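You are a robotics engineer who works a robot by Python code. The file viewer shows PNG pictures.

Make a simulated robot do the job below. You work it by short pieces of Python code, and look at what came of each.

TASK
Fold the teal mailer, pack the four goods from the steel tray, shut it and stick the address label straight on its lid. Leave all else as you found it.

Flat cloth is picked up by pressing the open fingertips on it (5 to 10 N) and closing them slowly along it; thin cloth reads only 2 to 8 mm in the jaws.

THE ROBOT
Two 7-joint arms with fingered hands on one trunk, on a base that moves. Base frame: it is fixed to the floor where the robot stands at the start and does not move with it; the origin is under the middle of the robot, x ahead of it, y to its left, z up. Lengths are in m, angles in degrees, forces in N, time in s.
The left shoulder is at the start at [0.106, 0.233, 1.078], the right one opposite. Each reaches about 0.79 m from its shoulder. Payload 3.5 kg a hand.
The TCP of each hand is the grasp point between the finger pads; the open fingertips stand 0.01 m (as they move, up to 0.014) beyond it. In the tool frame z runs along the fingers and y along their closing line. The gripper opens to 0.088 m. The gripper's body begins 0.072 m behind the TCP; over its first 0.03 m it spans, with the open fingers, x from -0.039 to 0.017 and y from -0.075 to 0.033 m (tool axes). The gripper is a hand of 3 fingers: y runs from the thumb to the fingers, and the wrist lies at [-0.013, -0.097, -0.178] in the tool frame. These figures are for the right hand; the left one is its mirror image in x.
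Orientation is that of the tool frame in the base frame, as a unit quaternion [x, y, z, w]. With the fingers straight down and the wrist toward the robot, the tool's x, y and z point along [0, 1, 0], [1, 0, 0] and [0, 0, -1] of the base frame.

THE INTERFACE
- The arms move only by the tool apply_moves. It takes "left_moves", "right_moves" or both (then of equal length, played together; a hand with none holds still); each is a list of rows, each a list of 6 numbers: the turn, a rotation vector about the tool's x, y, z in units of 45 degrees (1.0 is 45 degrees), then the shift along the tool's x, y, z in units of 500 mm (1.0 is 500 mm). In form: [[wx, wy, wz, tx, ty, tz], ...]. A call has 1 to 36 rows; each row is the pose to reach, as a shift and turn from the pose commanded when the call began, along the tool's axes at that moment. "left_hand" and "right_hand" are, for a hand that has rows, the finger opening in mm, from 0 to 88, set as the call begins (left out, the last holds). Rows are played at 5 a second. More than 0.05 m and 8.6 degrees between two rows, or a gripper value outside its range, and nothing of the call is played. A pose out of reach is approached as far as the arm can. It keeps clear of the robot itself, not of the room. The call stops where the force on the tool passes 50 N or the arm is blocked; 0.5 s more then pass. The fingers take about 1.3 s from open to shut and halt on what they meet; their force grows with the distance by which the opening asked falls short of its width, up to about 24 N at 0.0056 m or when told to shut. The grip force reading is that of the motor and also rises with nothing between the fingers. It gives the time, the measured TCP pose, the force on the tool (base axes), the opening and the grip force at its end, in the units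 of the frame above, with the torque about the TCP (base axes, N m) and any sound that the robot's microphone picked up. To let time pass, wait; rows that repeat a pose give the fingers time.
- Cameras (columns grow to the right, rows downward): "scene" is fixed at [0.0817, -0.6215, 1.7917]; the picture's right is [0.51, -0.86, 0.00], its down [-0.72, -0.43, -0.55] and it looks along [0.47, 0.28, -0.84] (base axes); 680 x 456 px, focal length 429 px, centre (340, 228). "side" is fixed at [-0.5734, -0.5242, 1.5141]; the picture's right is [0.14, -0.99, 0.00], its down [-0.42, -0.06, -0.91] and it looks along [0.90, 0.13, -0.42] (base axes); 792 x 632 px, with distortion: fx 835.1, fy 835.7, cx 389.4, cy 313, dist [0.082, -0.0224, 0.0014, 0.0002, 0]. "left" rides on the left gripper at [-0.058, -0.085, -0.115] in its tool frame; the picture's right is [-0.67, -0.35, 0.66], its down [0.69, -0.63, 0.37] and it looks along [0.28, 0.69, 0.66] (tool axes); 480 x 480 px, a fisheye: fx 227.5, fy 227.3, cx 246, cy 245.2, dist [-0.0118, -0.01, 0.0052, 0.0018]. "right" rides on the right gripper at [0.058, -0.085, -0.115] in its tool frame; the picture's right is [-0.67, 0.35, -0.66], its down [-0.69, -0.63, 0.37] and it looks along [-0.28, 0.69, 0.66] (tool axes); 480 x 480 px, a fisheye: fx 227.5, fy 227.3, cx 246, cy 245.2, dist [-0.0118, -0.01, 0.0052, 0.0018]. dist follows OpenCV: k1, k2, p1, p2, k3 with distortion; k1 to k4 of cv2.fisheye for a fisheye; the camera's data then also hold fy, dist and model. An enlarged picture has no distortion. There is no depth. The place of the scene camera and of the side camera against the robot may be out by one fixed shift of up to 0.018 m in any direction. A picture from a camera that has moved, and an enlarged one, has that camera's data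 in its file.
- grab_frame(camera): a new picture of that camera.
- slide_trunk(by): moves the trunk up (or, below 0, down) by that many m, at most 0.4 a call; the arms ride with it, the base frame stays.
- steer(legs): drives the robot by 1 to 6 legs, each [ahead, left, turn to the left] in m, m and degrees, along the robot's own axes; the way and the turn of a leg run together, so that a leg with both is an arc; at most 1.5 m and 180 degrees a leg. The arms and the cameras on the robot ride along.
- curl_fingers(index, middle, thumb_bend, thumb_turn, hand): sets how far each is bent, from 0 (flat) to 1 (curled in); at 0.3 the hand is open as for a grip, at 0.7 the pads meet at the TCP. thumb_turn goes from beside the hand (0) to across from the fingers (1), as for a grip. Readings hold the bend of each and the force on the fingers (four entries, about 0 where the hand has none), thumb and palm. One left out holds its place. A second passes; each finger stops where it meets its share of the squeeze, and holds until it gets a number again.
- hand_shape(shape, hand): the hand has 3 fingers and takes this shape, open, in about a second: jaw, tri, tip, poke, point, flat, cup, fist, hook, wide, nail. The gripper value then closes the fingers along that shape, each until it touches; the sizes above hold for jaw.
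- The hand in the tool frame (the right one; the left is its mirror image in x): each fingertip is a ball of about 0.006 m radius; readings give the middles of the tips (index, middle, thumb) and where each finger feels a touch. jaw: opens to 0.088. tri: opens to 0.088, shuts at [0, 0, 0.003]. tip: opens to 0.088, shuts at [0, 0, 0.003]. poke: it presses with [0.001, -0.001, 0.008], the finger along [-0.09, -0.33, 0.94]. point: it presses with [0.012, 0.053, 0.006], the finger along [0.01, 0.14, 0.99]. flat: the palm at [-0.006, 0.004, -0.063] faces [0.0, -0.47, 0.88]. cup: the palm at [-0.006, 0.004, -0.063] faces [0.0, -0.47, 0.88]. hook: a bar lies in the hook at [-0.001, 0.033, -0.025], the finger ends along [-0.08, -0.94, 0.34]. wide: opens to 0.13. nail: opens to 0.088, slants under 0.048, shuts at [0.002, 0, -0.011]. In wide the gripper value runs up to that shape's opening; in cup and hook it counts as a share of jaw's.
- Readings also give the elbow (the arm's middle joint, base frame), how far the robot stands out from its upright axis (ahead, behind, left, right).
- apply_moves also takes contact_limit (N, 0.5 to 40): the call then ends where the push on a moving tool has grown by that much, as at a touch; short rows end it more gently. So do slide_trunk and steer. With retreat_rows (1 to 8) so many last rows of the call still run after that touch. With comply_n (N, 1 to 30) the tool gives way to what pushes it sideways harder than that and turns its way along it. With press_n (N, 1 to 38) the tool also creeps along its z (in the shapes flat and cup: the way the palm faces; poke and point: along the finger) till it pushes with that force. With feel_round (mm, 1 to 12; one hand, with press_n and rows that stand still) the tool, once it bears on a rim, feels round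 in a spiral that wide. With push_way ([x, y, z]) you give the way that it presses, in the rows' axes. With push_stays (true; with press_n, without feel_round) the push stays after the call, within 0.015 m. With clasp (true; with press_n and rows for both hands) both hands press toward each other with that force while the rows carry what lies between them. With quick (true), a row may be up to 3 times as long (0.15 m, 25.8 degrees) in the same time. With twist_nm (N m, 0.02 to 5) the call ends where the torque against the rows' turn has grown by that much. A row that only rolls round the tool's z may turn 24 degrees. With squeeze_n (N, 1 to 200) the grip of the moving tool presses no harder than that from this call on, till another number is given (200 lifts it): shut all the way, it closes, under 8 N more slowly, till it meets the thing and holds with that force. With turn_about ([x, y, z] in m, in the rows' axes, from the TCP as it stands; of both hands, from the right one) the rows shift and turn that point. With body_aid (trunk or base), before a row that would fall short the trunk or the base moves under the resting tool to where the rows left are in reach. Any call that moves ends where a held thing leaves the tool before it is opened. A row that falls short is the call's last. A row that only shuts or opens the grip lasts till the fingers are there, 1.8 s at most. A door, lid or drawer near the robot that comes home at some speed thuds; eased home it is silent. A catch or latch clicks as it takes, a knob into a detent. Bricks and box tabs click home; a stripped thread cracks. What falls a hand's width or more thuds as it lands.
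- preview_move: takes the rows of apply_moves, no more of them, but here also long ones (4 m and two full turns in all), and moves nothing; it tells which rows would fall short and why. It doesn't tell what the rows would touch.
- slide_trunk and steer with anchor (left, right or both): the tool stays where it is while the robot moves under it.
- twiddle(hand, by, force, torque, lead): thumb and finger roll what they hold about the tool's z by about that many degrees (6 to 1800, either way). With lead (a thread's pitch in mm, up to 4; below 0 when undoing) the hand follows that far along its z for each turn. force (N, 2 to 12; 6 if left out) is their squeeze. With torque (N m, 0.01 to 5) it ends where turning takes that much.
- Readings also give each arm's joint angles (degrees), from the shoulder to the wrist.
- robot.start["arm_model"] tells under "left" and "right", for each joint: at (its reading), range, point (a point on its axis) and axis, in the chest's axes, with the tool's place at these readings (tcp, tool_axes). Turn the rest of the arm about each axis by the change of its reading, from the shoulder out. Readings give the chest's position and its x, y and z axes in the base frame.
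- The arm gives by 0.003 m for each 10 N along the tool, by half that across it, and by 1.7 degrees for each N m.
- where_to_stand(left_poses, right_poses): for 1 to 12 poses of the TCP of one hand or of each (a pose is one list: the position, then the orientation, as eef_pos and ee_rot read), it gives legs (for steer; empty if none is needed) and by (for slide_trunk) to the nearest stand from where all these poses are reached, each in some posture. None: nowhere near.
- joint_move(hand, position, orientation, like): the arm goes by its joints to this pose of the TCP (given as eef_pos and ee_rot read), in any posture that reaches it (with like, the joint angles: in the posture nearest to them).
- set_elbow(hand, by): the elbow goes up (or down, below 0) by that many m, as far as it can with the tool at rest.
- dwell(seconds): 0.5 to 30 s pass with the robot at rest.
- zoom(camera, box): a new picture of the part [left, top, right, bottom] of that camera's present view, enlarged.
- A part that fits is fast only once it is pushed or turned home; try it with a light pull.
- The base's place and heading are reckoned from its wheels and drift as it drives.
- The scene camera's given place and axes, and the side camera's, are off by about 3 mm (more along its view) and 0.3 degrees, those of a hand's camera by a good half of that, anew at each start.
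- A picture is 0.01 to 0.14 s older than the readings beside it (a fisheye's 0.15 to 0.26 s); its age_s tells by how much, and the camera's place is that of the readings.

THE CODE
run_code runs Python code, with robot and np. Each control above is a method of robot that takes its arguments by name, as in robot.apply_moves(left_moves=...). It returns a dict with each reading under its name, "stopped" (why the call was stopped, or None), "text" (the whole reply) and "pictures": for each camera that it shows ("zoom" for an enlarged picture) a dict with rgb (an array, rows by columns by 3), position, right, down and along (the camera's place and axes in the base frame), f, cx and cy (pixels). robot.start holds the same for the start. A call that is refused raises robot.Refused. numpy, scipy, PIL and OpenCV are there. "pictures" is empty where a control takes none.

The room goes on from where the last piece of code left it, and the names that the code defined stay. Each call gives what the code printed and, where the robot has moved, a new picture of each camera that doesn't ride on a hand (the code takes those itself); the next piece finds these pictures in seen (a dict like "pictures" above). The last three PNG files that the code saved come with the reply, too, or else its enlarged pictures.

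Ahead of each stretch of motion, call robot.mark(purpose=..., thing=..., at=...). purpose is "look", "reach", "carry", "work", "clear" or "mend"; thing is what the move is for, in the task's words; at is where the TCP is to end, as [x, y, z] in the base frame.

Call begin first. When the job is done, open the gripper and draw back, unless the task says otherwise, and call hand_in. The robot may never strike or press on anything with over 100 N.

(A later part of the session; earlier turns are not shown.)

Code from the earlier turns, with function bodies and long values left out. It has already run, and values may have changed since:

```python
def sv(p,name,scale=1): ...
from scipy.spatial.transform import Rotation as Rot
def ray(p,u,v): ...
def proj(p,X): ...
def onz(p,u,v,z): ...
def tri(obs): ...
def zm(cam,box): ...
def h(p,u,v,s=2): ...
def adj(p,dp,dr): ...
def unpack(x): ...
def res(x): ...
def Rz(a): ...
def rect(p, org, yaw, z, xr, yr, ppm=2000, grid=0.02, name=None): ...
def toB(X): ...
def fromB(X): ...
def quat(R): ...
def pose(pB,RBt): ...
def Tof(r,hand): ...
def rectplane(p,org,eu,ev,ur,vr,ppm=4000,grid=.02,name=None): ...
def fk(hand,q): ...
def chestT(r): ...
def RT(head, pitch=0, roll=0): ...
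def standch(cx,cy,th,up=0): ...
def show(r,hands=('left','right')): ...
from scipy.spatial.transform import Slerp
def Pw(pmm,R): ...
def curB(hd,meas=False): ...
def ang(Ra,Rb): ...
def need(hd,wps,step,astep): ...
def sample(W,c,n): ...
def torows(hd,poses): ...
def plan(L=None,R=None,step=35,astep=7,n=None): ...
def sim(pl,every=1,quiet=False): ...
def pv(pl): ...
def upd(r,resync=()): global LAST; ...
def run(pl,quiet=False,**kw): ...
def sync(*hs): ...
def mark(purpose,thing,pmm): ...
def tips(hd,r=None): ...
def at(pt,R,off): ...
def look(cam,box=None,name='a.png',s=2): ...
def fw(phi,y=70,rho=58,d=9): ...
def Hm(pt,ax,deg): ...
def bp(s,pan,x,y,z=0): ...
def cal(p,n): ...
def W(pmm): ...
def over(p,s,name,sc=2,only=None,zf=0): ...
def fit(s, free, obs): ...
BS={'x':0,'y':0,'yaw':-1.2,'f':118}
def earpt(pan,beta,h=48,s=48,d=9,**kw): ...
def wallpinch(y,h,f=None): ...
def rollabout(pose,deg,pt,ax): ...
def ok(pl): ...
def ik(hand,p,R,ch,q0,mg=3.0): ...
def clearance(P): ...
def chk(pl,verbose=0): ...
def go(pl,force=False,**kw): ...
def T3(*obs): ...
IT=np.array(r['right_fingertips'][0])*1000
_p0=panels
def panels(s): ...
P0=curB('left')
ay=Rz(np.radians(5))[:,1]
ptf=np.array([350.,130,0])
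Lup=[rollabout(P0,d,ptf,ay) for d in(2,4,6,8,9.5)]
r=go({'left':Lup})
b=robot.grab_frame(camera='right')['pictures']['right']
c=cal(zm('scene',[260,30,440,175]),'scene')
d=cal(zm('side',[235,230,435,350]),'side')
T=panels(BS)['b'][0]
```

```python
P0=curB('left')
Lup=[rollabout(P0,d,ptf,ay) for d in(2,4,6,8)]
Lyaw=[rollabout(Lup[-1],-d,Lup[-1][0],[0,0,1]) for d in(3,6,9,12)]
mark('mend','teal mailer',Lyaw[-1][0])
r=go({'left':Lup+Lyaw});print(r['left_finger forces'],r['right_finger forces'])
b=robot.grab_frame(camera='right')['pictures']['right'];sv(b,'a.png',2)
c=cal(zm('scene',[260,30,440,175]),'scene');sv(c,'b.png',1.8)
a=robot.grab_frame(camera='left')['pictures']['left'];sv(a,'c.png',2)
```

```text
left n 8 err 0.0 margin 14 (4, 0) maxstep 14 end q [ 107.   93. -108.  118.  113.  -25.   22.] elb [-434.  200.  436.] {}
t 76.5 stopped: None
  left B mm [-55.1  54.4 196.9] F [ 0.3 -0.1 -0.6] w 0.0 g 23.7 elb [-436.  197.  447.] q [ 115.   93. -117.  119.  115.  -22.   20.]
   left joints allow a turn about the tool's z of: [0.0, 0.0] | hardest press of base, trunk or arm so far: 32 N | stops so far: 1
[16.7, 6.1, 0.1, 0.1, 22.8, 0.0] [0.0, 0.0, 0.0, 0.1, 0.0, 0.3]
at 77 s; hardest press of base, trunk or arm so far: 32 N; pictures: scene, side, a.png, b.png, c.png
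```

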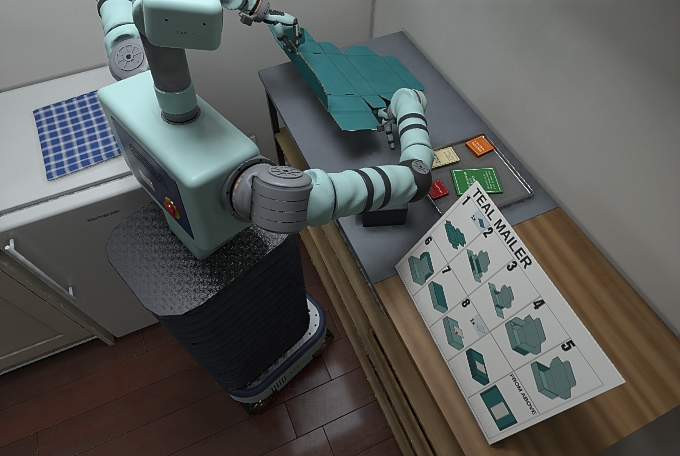

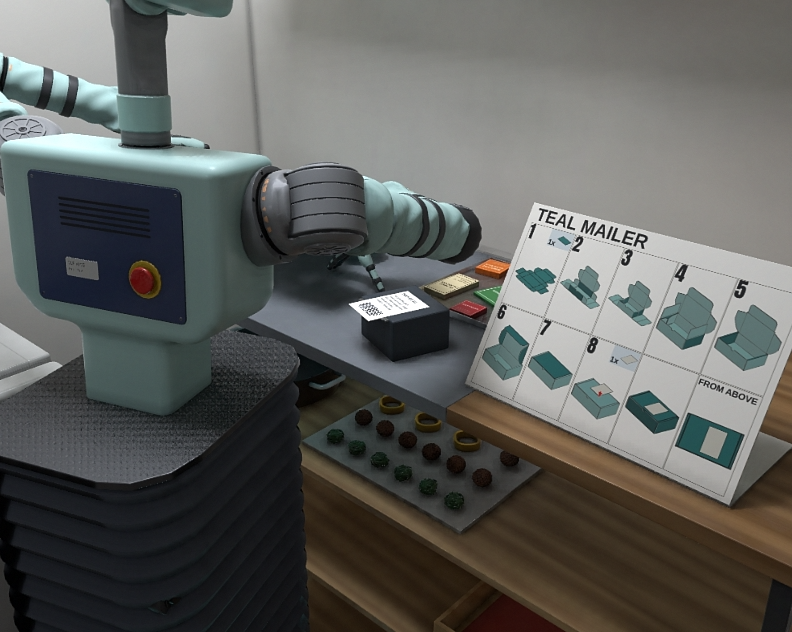

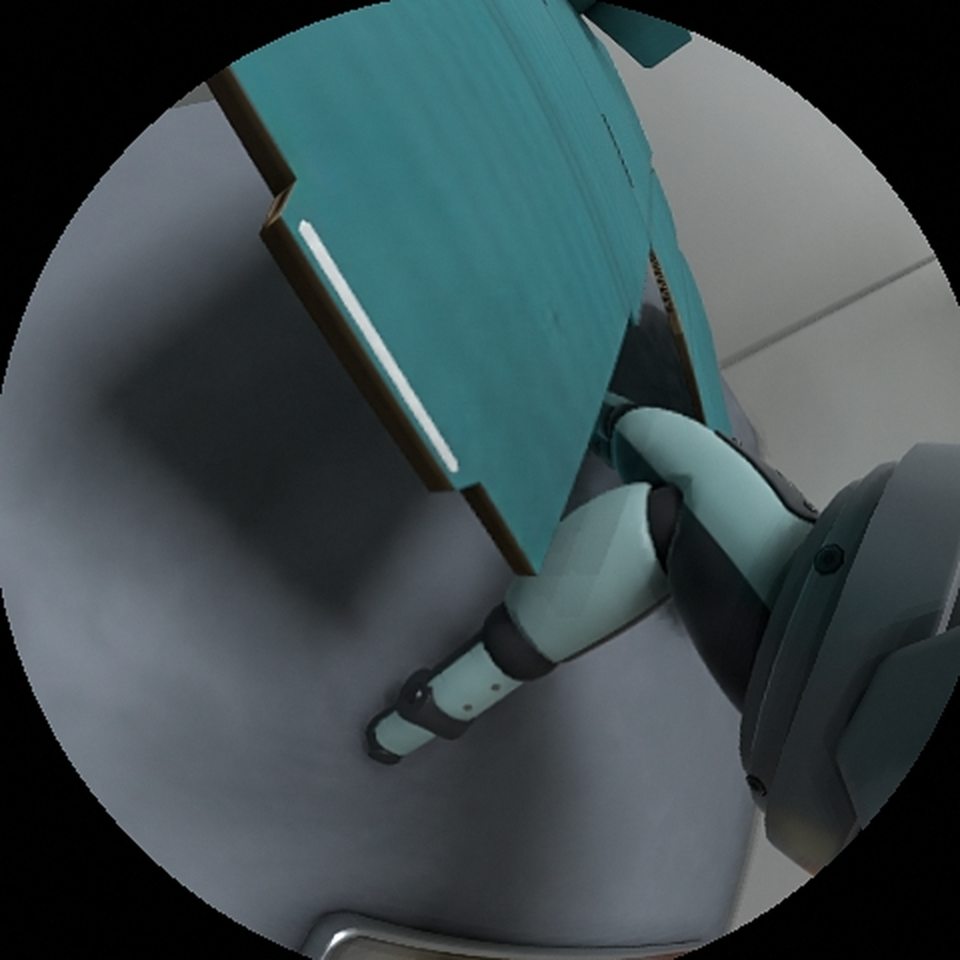

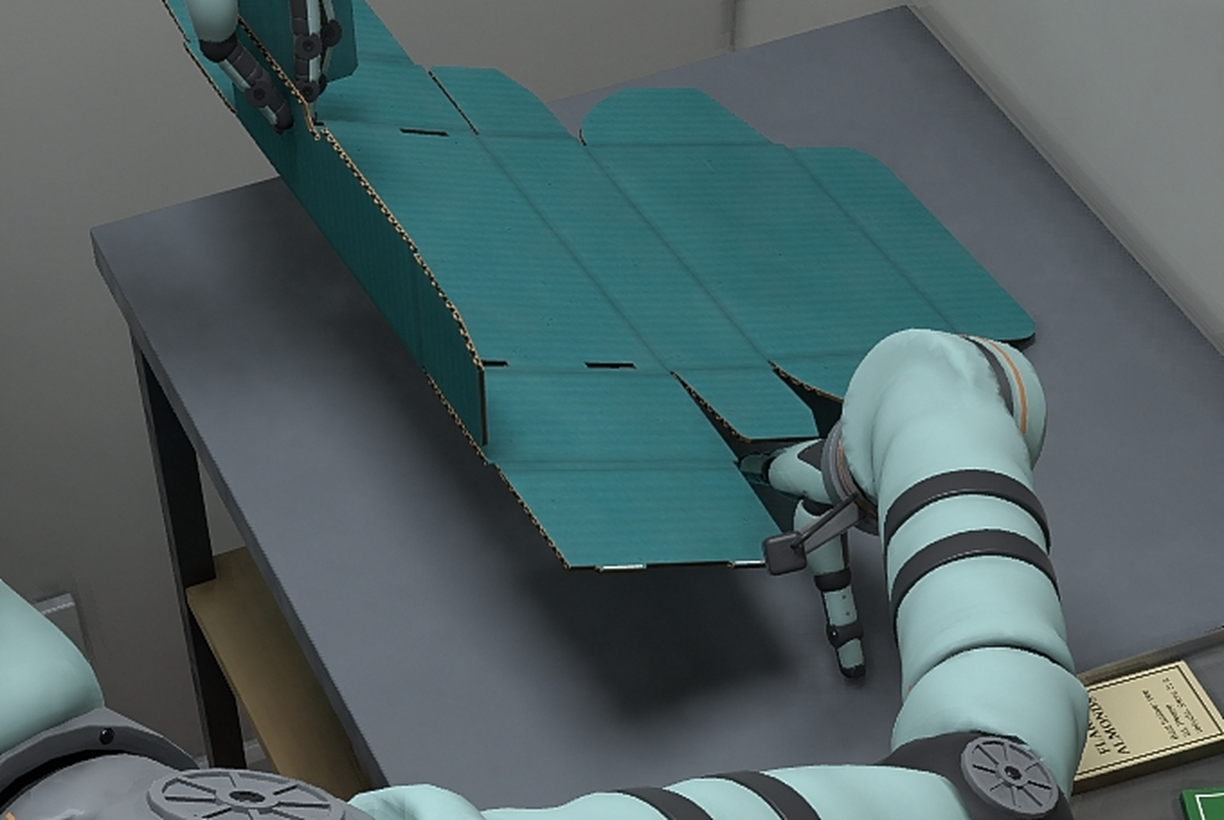

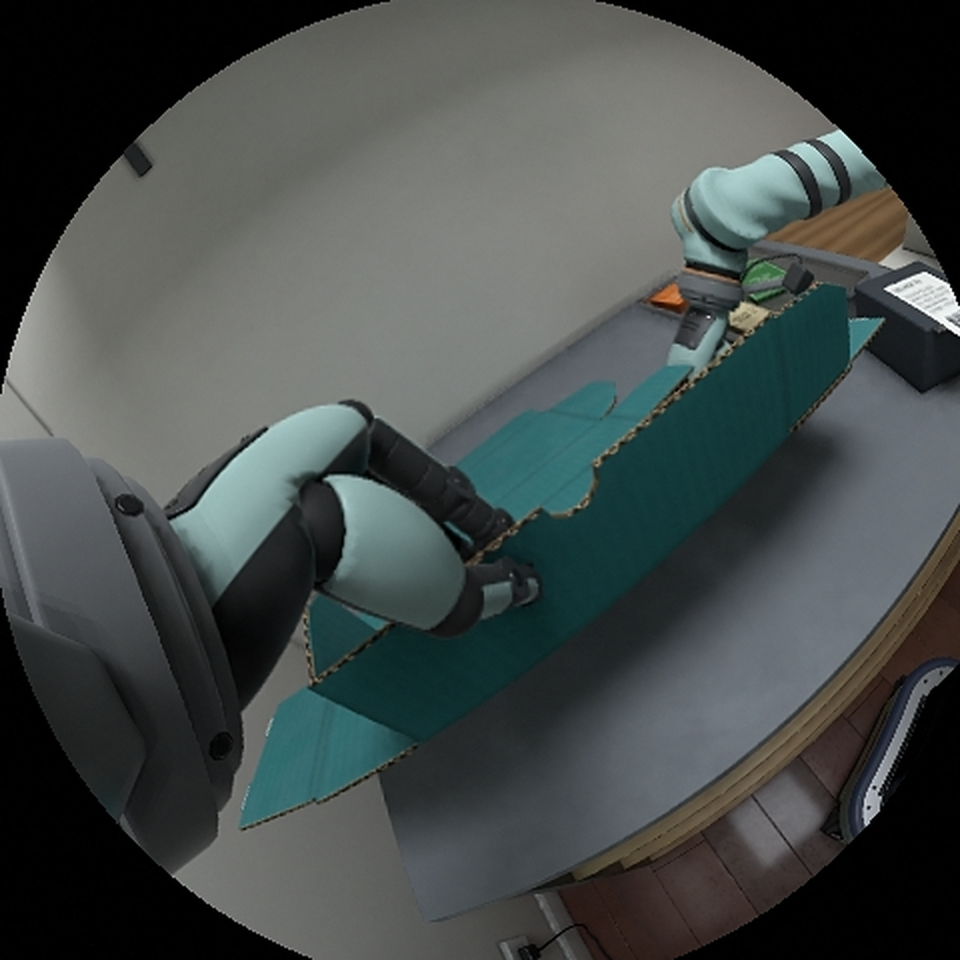

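```python
fit(BS,['x','y','z','yaw','roll','pitch','ebR','b','lid'],[(c,1.8,'base',74,-114,0,673,372),(c,1.8,'base',74,114,0,477,134),(c,1.8,'base',54,-109.5,0,634,366),(c,1.8,'base',24,109.5,0,401,129),
(c,1.8,'iR',-69,-260,0,569,567),(b,2,'iR',68.5,-260,0,536,572),(b,2,'base',54,-109.5,0,632,186),(a,2,'iL',-69,260,0,241,825),(a,2,'iR',-69,-260,0,884,319),
(c,1.8,'ebR',78,-183,0,749,439),(c,1.8,'lid',143,-106,0,771,362),(c,1.8,'lid',143,106,0,584,145),(c,1.8,'dL',261,166,0,697,88)])
over(c,BS,'a.png',1.8)
T=panels(BS)['b'][0];print((np.linalg.inv(T)@np.c_[tips('right'),np.ones(3)].T).T)
for q in[('base',-74,115),('base',74,115),('base',-74,-115),('base',74,-115),('b',142,-113),('ebR',80,-184),('ebR',125,-184),('iR',68,-260),('dR',207,-166),('dR',175,-146),('t',352,81),('t',352,-81)]: print(q,bp(BS,*q,-3).round())
```

```text
{'x': 18.5, 'y': 26.5, 'z': 113.8, 'yaw': 2.7, 'roll': 0.8, 'pitch': 21.2, 'ebR': 10.3, 'b': 2.7, 'lid': 0.1} res [4.4 1.3 3.3 1.3 1.6 7.7 4.7 2.6 0.2 2.6 3.4 1.7 2.8]
[[ 123.9894 -127.7905  -60.5908    1.    ]
 [ 143.9057 -120.6371  -57.9908    1.    ]
 [ 119.8814 -271.2503  -67.7823    1.    ]]
('base', -74, 115) [-56. 138. 142.]
('base', 74, 115) [ 81. 145.  89.]
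('base', -74, -115) [-47. -92. 139.]
('base', 74, -115) [ 91. -85.  86.]
('b', 142, -113) [156. -80.  64.]
('ebR', 80, -184) [ 104. -153.   95.]
('ebR', 125, -184) [ 146. -151.   81.]
('iR', 68, -260) [  92. -230.   86.]
('dR', 207, -166) [ 219. -130.   43.]
('dR', 175, -146) [ 188. -112.   53.]
('t', 352, 81) [346. 123.   0.]
('t', 352, -81) [353. -39.  -2.]
at 77 s; hardest press of base, trunk or arm so far: 32 N; pictures: a.png
```

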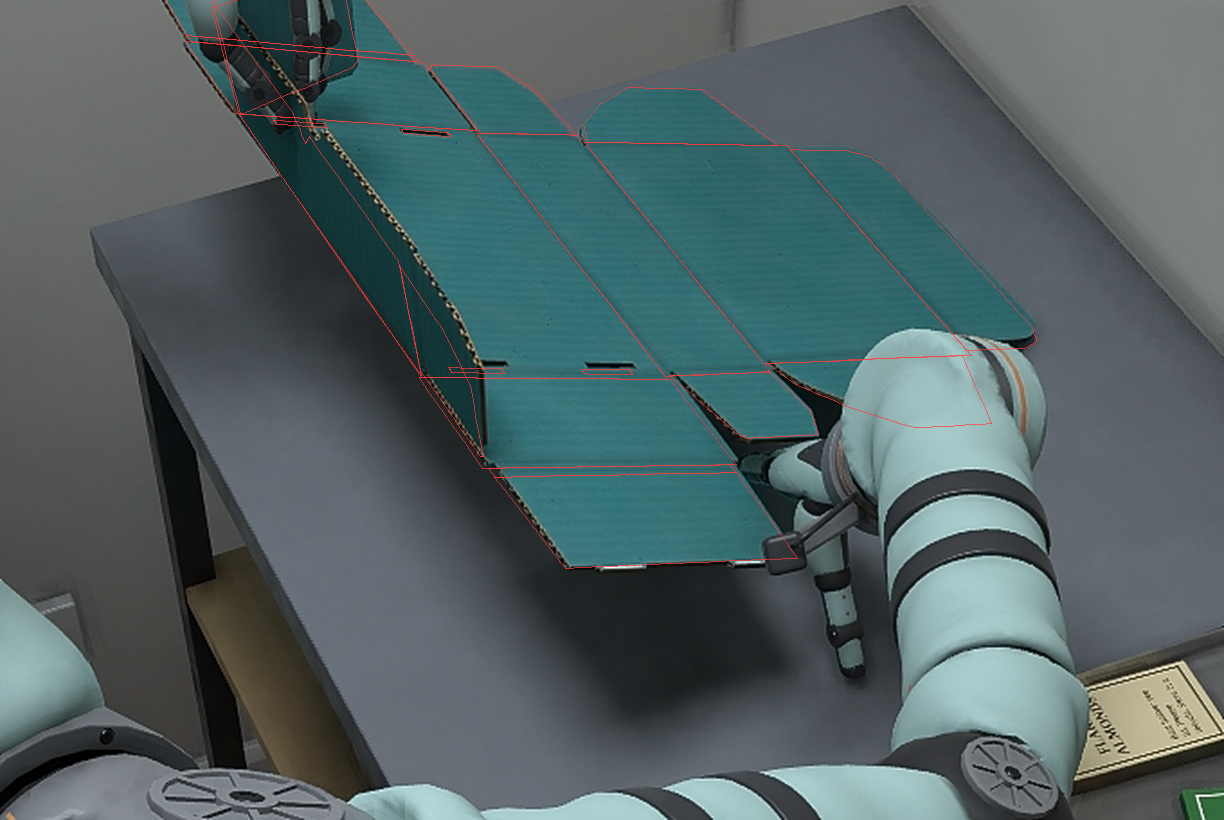

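```python
P0=curB('left')
L=[(P0[0]+[-16,0,50],P0[1])]
RW=RT(103,-3)
R=[at((118,-96,14),RW,IT)]
pl=plan(L,R,step=12,astep=4)
r=go(pl);print(r['left_finger forces'],r['right_finger forces'],tips('right'))
b=robot.grab_frame(camera='right')['pictures']['right'];sv(b,'a.png',2)
c=cal(zm('scene',[260,10,440,165]),'scene');sv(c,'b.png',1.8)
a=robot.grab_frame(camera='left')['pictures']['left'];sv(a,'c.png',2)
```

```text
left n 5 err 0.0 margin 24 (4, 4) maxstep 2 end q [ 121.   97. -114.  120.  122.  -33.   22.] elb [-461.  195.  452.] {}
right n 5 err 0.0 margin 43 (4, 4) maxstep 7 end q [ 71.  23. -55.  45. 115. -75. -38.] elb [ -17. -462.  224.] {'disp': 119, 'card': 111}
  ! right off by 2.7 mm 0.1 deg
t 78.0 stopped: None
  left B mm [-71.9  54.1 248. ] F [-0.6 -0.4 -0.5] w 0.0 g 24.2 elb [-468.  190.  454.] q [ 123.   98. -117.  121.  122.  -33.   22.]
  right B mm [ 147.1 -174.9   -0.4] F [-0.5 -0.3 -0.1] w 130.6 g 0.0 elb [ -14. -468.  226.] q [ 71.  24. -56.  47. 115. -75. -38.]
   left joints allow a turn about the tool's z of: [0.0, 0.0] | right joints allow a turn about the tool's z of: [150.0, -10.0] | hardest press of base, trunk or arm so far: 32 N | stops so far: 1
[15.8, 7.4, 0.0, 0.0, 23.2, 0.0] [0.0, 0.0, 0.0, 0.0, 0.1, 0.0] [[ 118.816   -98.7383   15.27  ]
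 [ 135.6805  -83.7515   11.236 ]
 [ 158.9133 -236.5325    7.9035]]
at 78 s; hardest press of base, trunk or arm so far: 32 N; pictures: scene, side, a.png, b.png, c.png
```

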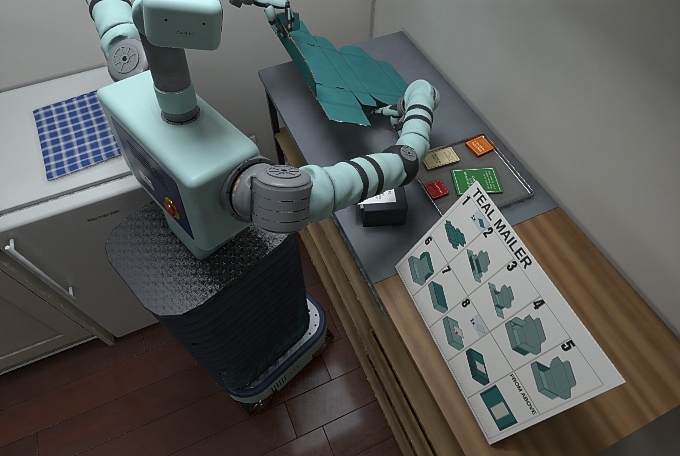

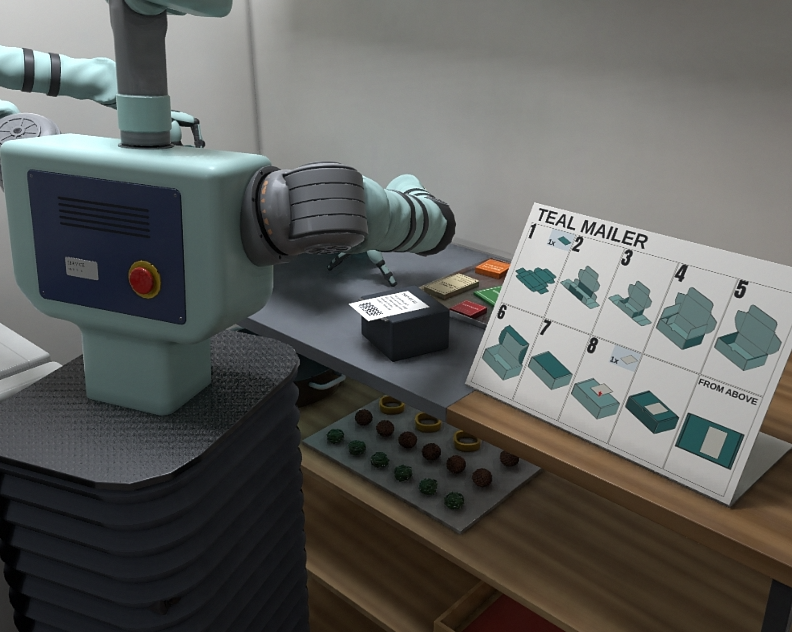

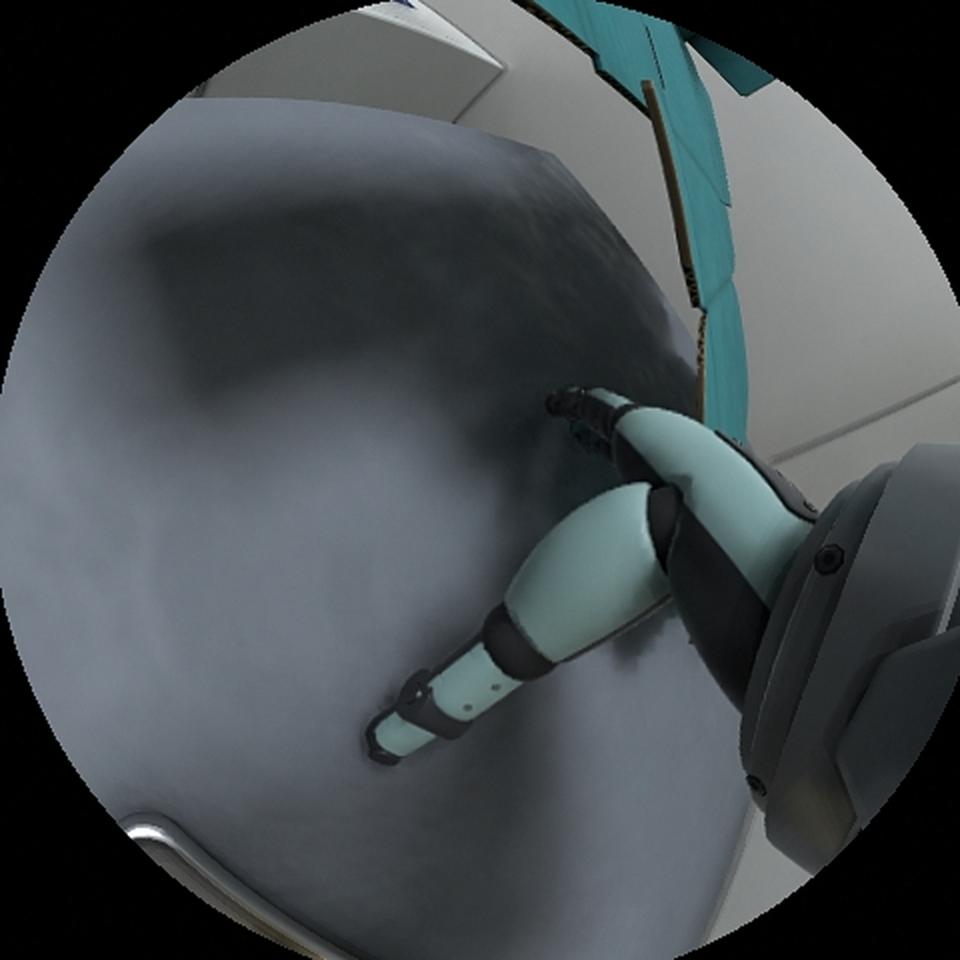

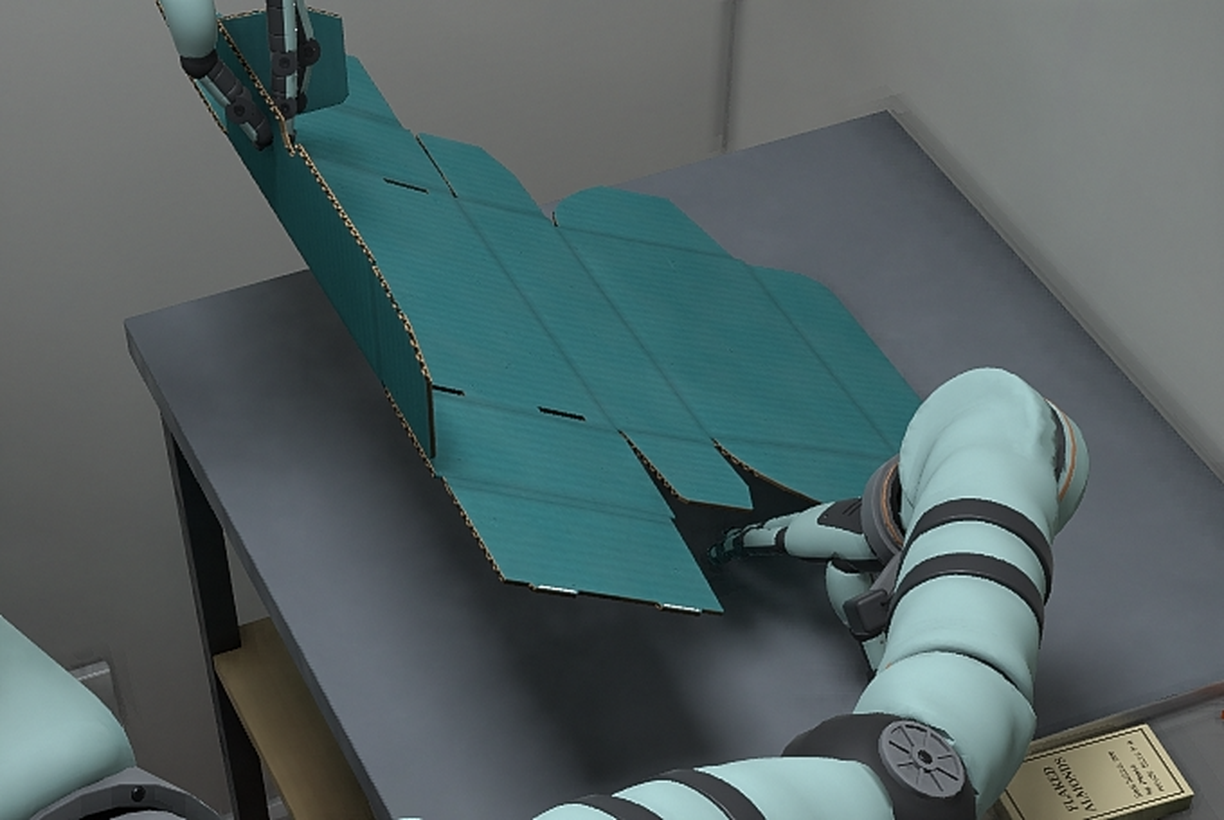

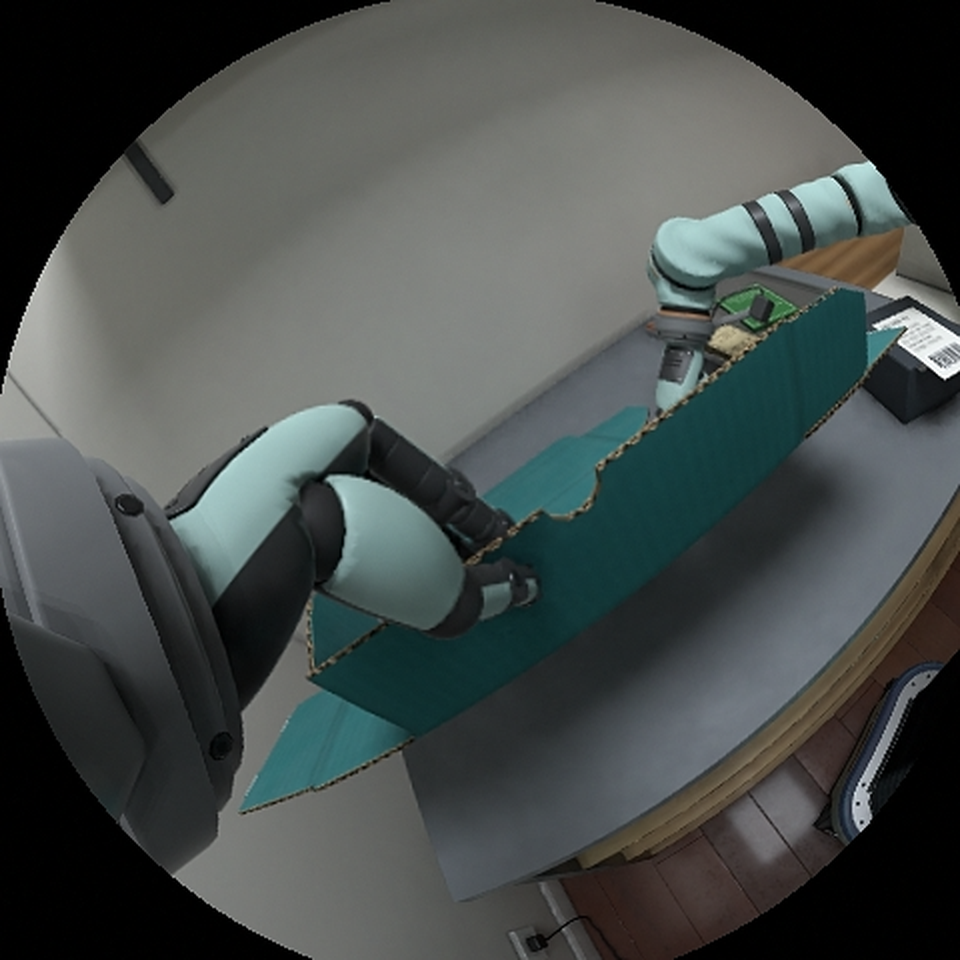

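```python
fit(BS,['x','y','z','yaw','roll','pitch','ebR','b','lid'],[(c,1.8,'base',74,-114,0,620,430),(c,1.8,'base',74,114,0,457,197),(c,1.8,'base',54,-109.5,0,584,418),(c,1.8,'base',24,109.5,0,385,180),
(c,1.8,'iR',-69,-260,0,503,579),(c,1.8,'iR',68.5,-260,0,723,610),(b,2,'iR',68.5,-260,0,650,80),(a,2,'iL',-69,260,0,241,810),(a,2,'iR',-69,-260,0,905,328),
(c,1.8,'ebR',125,-184,0,753,508),(c,1.8,'lid',143,-106,0,714,440),(c,1.8,'lid',143,106,0,556,226),(c,1.8,'dL',261,166,0,668,198)])
over(c,BS,'a.png',1.8)
T=panels(BS)['b'][0];print((np.linalg.inv(T)@np.c_[tips('right'),np.ones(3)].T).T)
for q in[('base',-74,115),('base',74,115),('base',-74,-115),('base',74,-115),('b',142,-113),('ebR',80,-184),('ebR',125,-184),('iR',68,-260),('dR',207,-166),('dR',175,-146),('t',352,81),('t',352,-81)]: print(q,bp(BS,*q,-3).round())
```

```text
{'x': 1.7, 'y': 32.4, 'z': 148.3, 'yaw': 0.3, 'roll': 0.4, 'pitch': 27.1, 'ebR': 5.4, 'b': -2.5, 'lid': 5.3} res [ 2.2  2.4  2.7  2.1  5.8  8.6 27.2  4.4 14.8  1.7  2.4  0.5  0.3]
[[ 168.389  -132.2217  -63.0776    1.    ]
 [ 185.1178 -117.2949  -58.3204    1.    ]
 [ 206.2223 -270.1411  -49.0714    1.    ]]
('base', -74, 115) [-66. 147. 183.]
('base', 74, 115) [ 66. 148. 116.]
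('base', -74, -115) [-65. -83. 182.]
('base', 74, -115) [ 66. -82. 114.]
('b', 142, -113) [126. -80.  81.]
('ebR', 80, -184) [  75. -151.  117.]
('ebR', 125, -184) [ 114. -151.   94.]
('iR', 68, -260) [  62. -227.  116.]
('dR', 207, -166) [ 185. -133.   53.]
('dR', 175, -146) [ 156. -113.   67.]
('t', 352, 81) [317. 115.  -5.]
('t', 352, -81) [317. -47.  -6.]
at 78 s; hardest press of base, trunk or arm so far: 32 N; pictures: a.png
```

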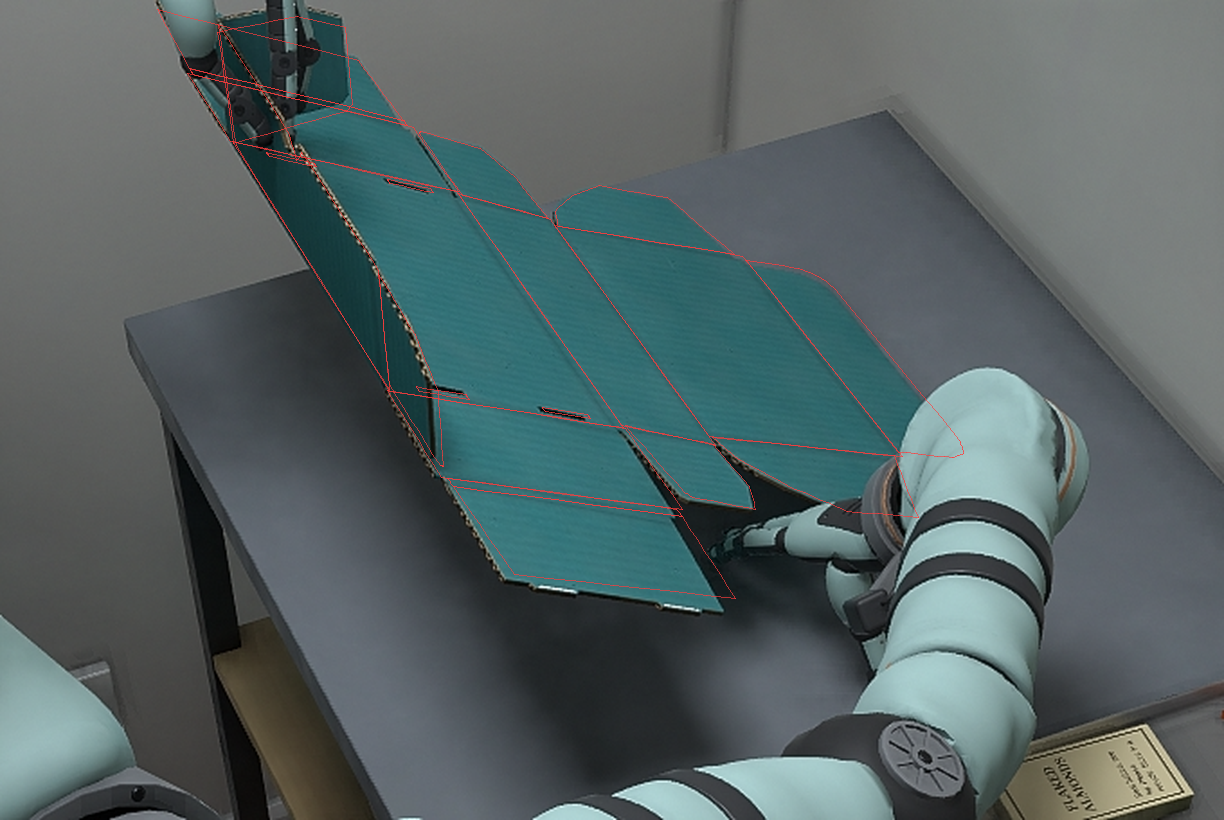

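```python
fit(BS,['x','y','z','yaw','roll','pitch','ebR','b'],[(c,1.8,'base',74,-114,0,620,430),(c,1.8,'base',74,114,0,457,197),(c,1.8,'base',54,-109.5,0,584,418),(c,1.8,'base',24,109.5,0,385,180),
(c,1.8,'iR',-69,-260,0,503,579),(c,1.8,'iR',68.5,-260,0,723,610),(a,2,'iL',-69,260,0,241,810),(a,2,'iR',-69,-260,0,905,328),
(c,1.8,'ebR',125,-184,0,753,508),(c,1.8,'lid',143,-106,0,714,440),(c,1.8,'lid',143,106,0,556,226),(c,1.8,'dL',261,166,0,668,198)])
for q in[('base',74,-115),('b',142,-113),('ebR',125,-184),('iR',68,-260),('t',352,81),('t',352,-81)]: print(q,bp(BS,*q,-3).round())
RW=RT(99,-3)
R=[at((104,-62,15),RW,IT)]
mark('reach','teal mailer',R[-1][0])
r=go(plan(R=R,step=12));print(r['right_finger forces'],tips('right'))
P0=curB('left')
piv=np.array([312.,60,0])
L=[]
for k in(.15,.3,.45,.6,.7):
    p,_=rollabout(P0,-28*k,piv,[0,1,0]);L.append((p+[6*k,0,0],Slerp([0,1],Rot.from_matrix([P0[1],RT(-5,26,-10)]))(k).as_matrix()))
R=[at((86,-62,15),RT(97,-3),IT)]
pl=plan(L,R,step=16,astep=4);mark('carry','teal mailer',L[-1][0])
print(P0[1].round(2),L[-1])
r=go(pl);print(r['left_finger forces'],r['right_finger forces'],r.get('right_touch'))
b=robot.grab_frame(camera='right')['pictures']['right'];sv(b,'a.png',2)
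c=cal(zm('scene',[250,30,430,175]),'scene');sv(c,'b.png',1.8)
a=robot.grab_frame(camera='left')['pictures']['left'];sv(a,'c.png',2)
```

```text
{'x': -4.2, 'y': 23.5, 'z': 155.3, 'yaw': -0.5, 'roll': 0.5, 'pitch': 27.4, 'ebR': 8.9, 'b': -1.8} res [1.8 1.9 1.5 1.1 0.4 2.9 2.5 1.2 1.  3.6 0.3 2.8]
('base', 74, -115) [ 59. -92. 121.]
('b', 142, -113) [118. -91.  88.]
('ebR', 125, -184) [ 108. -161.  105.]
('iR', 68, -260) [  52. -237.  123.]
('t', 352, 81) [313. 102.   4.]
('t', 352, -81) [310. -60.   3.]
right n 4 err 0.0 margin 44 (2, 3) maxstep 2 end q [ 72.  21. -58.  49. 110. -70. -30.] elb [ -20. -451.  224.] {'disp': 123}
t 79.1 stopped: None
  right B mm [ 127.6 -141.     0.1] F [0.7 0.5 0.5] w 130.7 g 0.6 elb [ -19. -456.  225.] q [ 72.  22. -58.  50. 110. -70. -29.]
   right joints allow a turn about the tool's z of: [140.0, -10.0] | hardest press of base, trunk or arm so far: 32 N | stops so far: 1
[0.0, 0.0, 0.1, 0.1, 0.1, 0.3] [[ 104.7022  -63.1162   15.7286]
 [ 123.126   -49.7237   12.2707]
 [ 135.1229 -203.3696    8.4576]]
[[ 0.14  0.98  0.13]
 [ 0.95 -0.09 -0.3 ]
 [-0.29  0.16 -0.94]] (array([-127.49  ,   54.2912,  104.5751]), array([[ 0.159 ,  0.93  ,  0.3313],
       [ 0.9676, -0.0801, -0.2396],
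       [-0.1963,  0.3586, -0.9126]]))
left n 10 err 0.0 margin 10 (4, 8) maxstep 20 end q [ 57. 102. -79. 133.  -5. -13. 110.] elb [-499.  211.  382.] {}
right n 10 err 0.0 margin 44 (2, 0) maxstep 1 end q [ 70.  24. -60.  59. 106. -67. -21.] elb [ -17. -472.  218.] {'disp': 119}
t 81.7 stopped: None
  left B mm [-128.3   53.5  104. ] F [ 0.5 -0.2  0.2] w 0.0 g 24.3 elb [-502.  206.  389.] q [ 59. 103. -82. 134.  -9. -13. 114.]
  right B mm [ 105.1 -141.9   -0.1] F [ 0.4  0.1 -0.7] w 131.1 g 0.7 elb [ -16. -475.  223.] q [ 71.  25. -62.  60. 107. -66. -21.]
   left joints allow a turn about the tool's z of: [280.0, -80.0] | right joints allow a turn about the tool's z of: [140.0, -30.0] | hardest press of base, trunk or arm so far: 32 N | stops so far: 1
[18.8, 5.5, 0.0, 0.1, 24.6, 0.0] [0.0, 0.0, 0.0, 0.0, 0.0, 0.9] None
at 82 s; hardest press of base, trunk or arm so far: 32 N; pictures: scene, side, a.png, b.png, c.png
```

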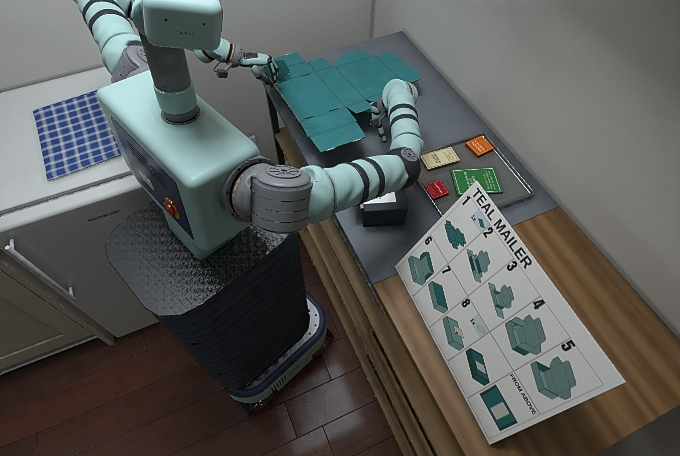

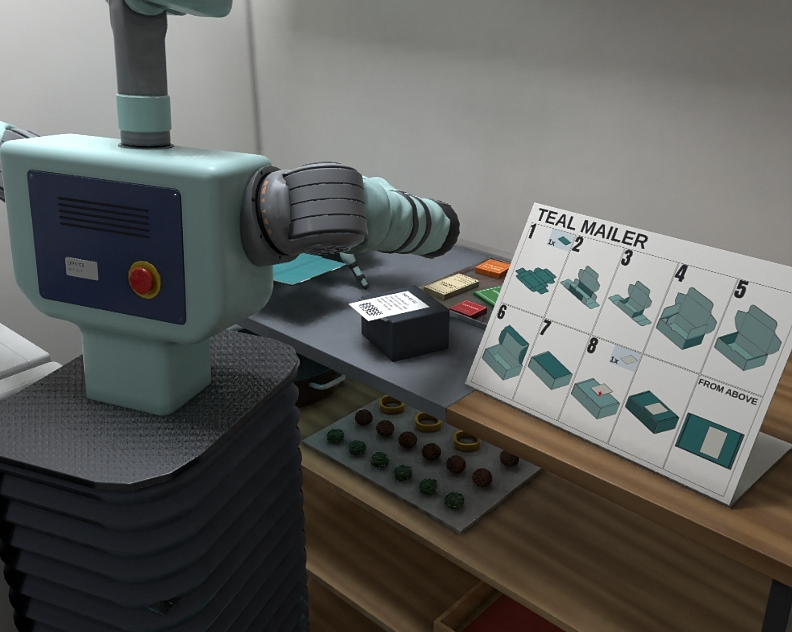

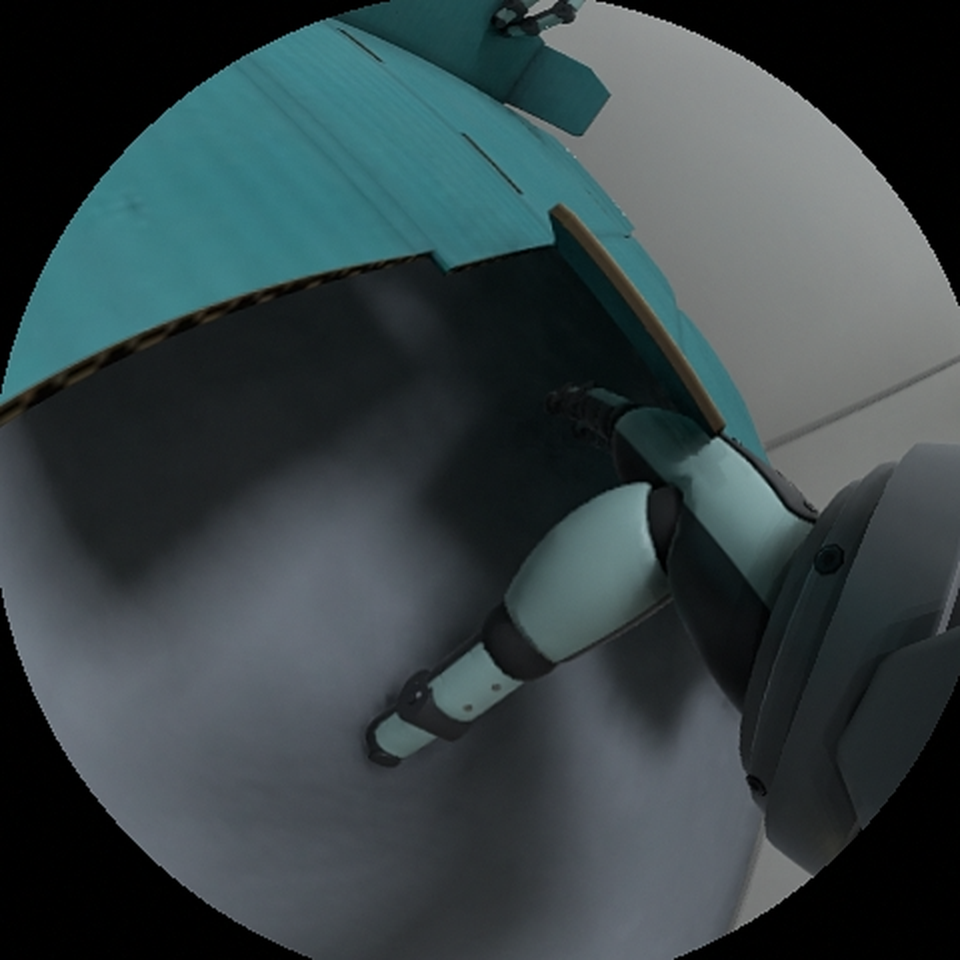

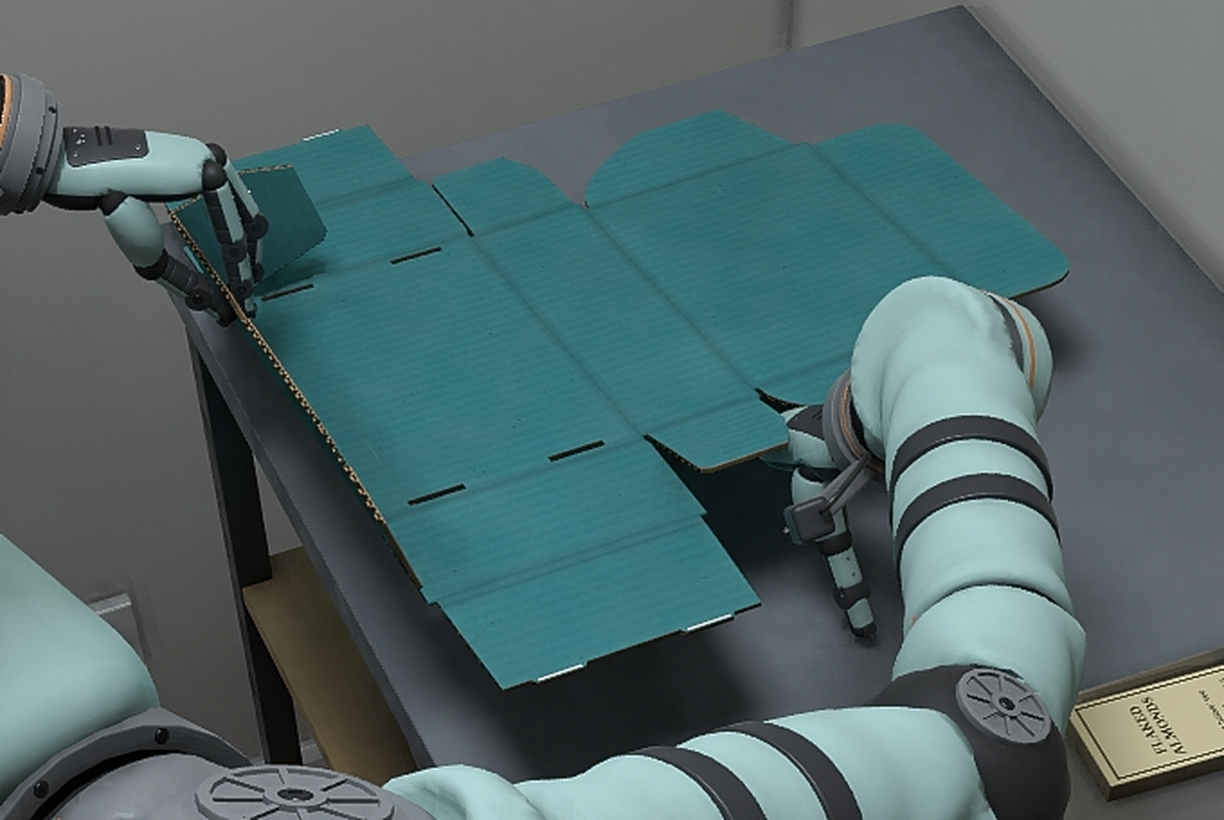

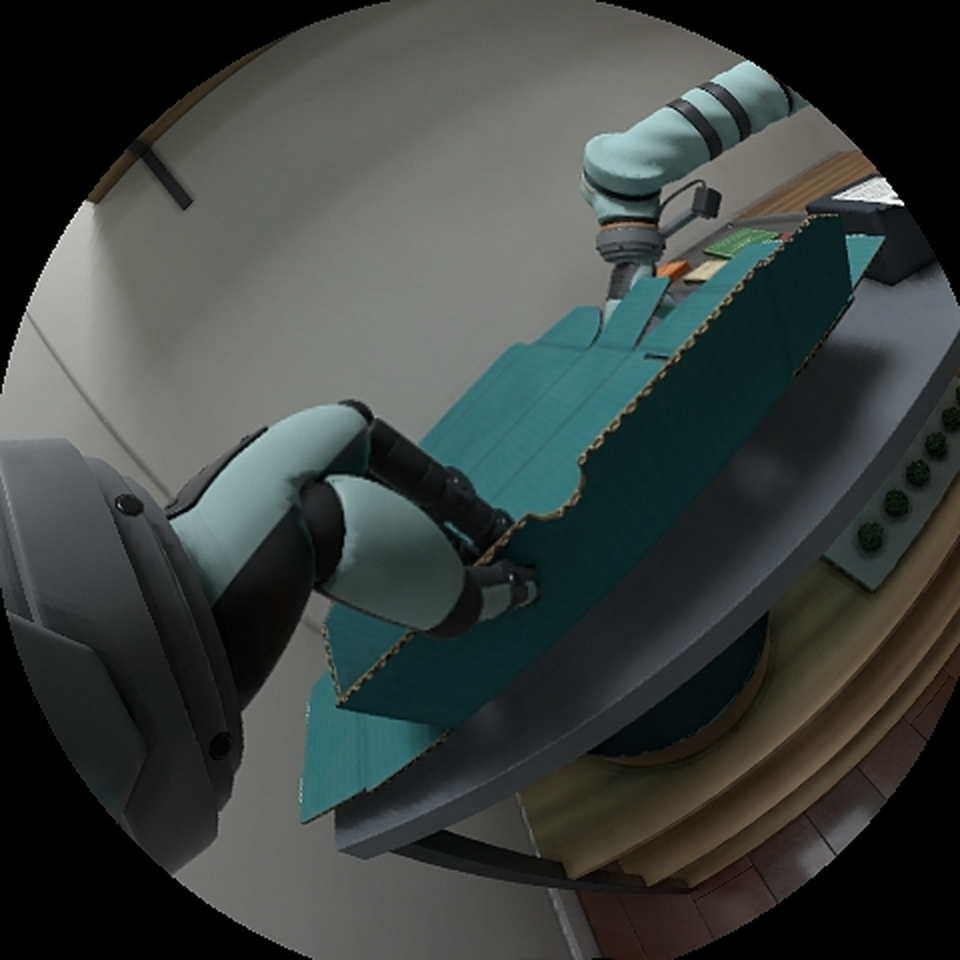

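```python
BS.update(z=50,pitch=3,roll=-5,ebR=15)
fit(BS,['x','y','z','yaw','roll','pitch','ebR','b','f'],[(c,1.8,'base',74,-114,0,645,435),(c,1.8,'base',74,114,0,473,236),(c,1.8,'base',54,-109.5,0,604,443),(c,1.8,'base',24,109.5,0,391,262),(c,1.8,'base',-55,-109.5,0,409,503),
(c,1.8,'iR',-69,-260,0,503,688),(c,1.8,'iR',68.5,-260,0,761,604),(a,2,'iR',-69,-260,0,884,237),(b,2,'base',54,-109.5,0,521,192),(b,2,'base',-55,-109.5,0,342,30),(b,2,'oR',75.5,-186.5,0,449,268),
(c,1.8,'ebR',78,-183,0,705,469),(b,2,'ebR',80,-184,0,563,205),(c,1.8,'lid',143,-106,0,755,388),(c,1.8,'lid',143,106,0,587,206),(c,1.8,'dL',261,166,0,721,110),(a,2,'f',-144.5,-10,-1.5,583,462),(a,2,'f',-144.5,113,-1.5,340,706)])
over(c,BS,'a.png',1.8)
T=panels(BS)['b'][0];print((np.linalg.inv(T)@np.c_[tips('right'),np.ones(3)].T).T)
for q in[('base',-74,115),('base',74,115),('base',-74,-115),('base',74,-115),('b',142,-113),('ebR',80,-184),('ebR',125,-184),('iR',68,-260),('iL',0,260),('dR',207,-166),('dR',175,-146),('t',352,81),('t',352,-81)]: print(q,bp(BS,*q,-3).round())
```

```text
{'x': -34.8, 'y': 17.5, 'z': 57.4, 'yaw': 0.7, 'roll': -7.0, 'pitch': -0.3, 'ebR': 15.3, 'b': -2.6, 'f': 68.5} res [2.9 2.  1.7 1.5 3.2 2.5 2.4 3.1 3.7 1.  3.6 2.4 5.2 5.1 3.1 3.4 1.1 1. ]
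[[ 120.9873  -76.1339  -52.8298    1.    ]
 [ 140.0695  -63.2808  -54.0211    1.    ]
 [ 145.8809 -217.7075  -77.4029    1.    ]]
('base', -74, 115) [-110.  130.   43.]
('base', 74, 115) [ 38. 132.  44.]
('base', -74, -115) [-107.  -98.   71.]
('base', 74, -115) [ 41. -96.  72.]
('b', 142, -113) [108. -94.  69.]
('ebR', 80, -184) [  48. -160.   98.]
('ebR', 125, -184) [  93. -160.   97.]
('iR', 68, -260) [  36. -240.   90.]
('iL', 0, 260) [-38. 275.  26.]
('dR', 207, -166) [ 174. -145.   79.]
('dR', 175, -146) [ 142. -126.   75.]
('t', 352, 81) [316. 103.  56.]
('t', 352, -81) [318. -58.  76.]
at 82 s; hardest press of base, trunk or arm so far: 32 N; pictures: a.png
```

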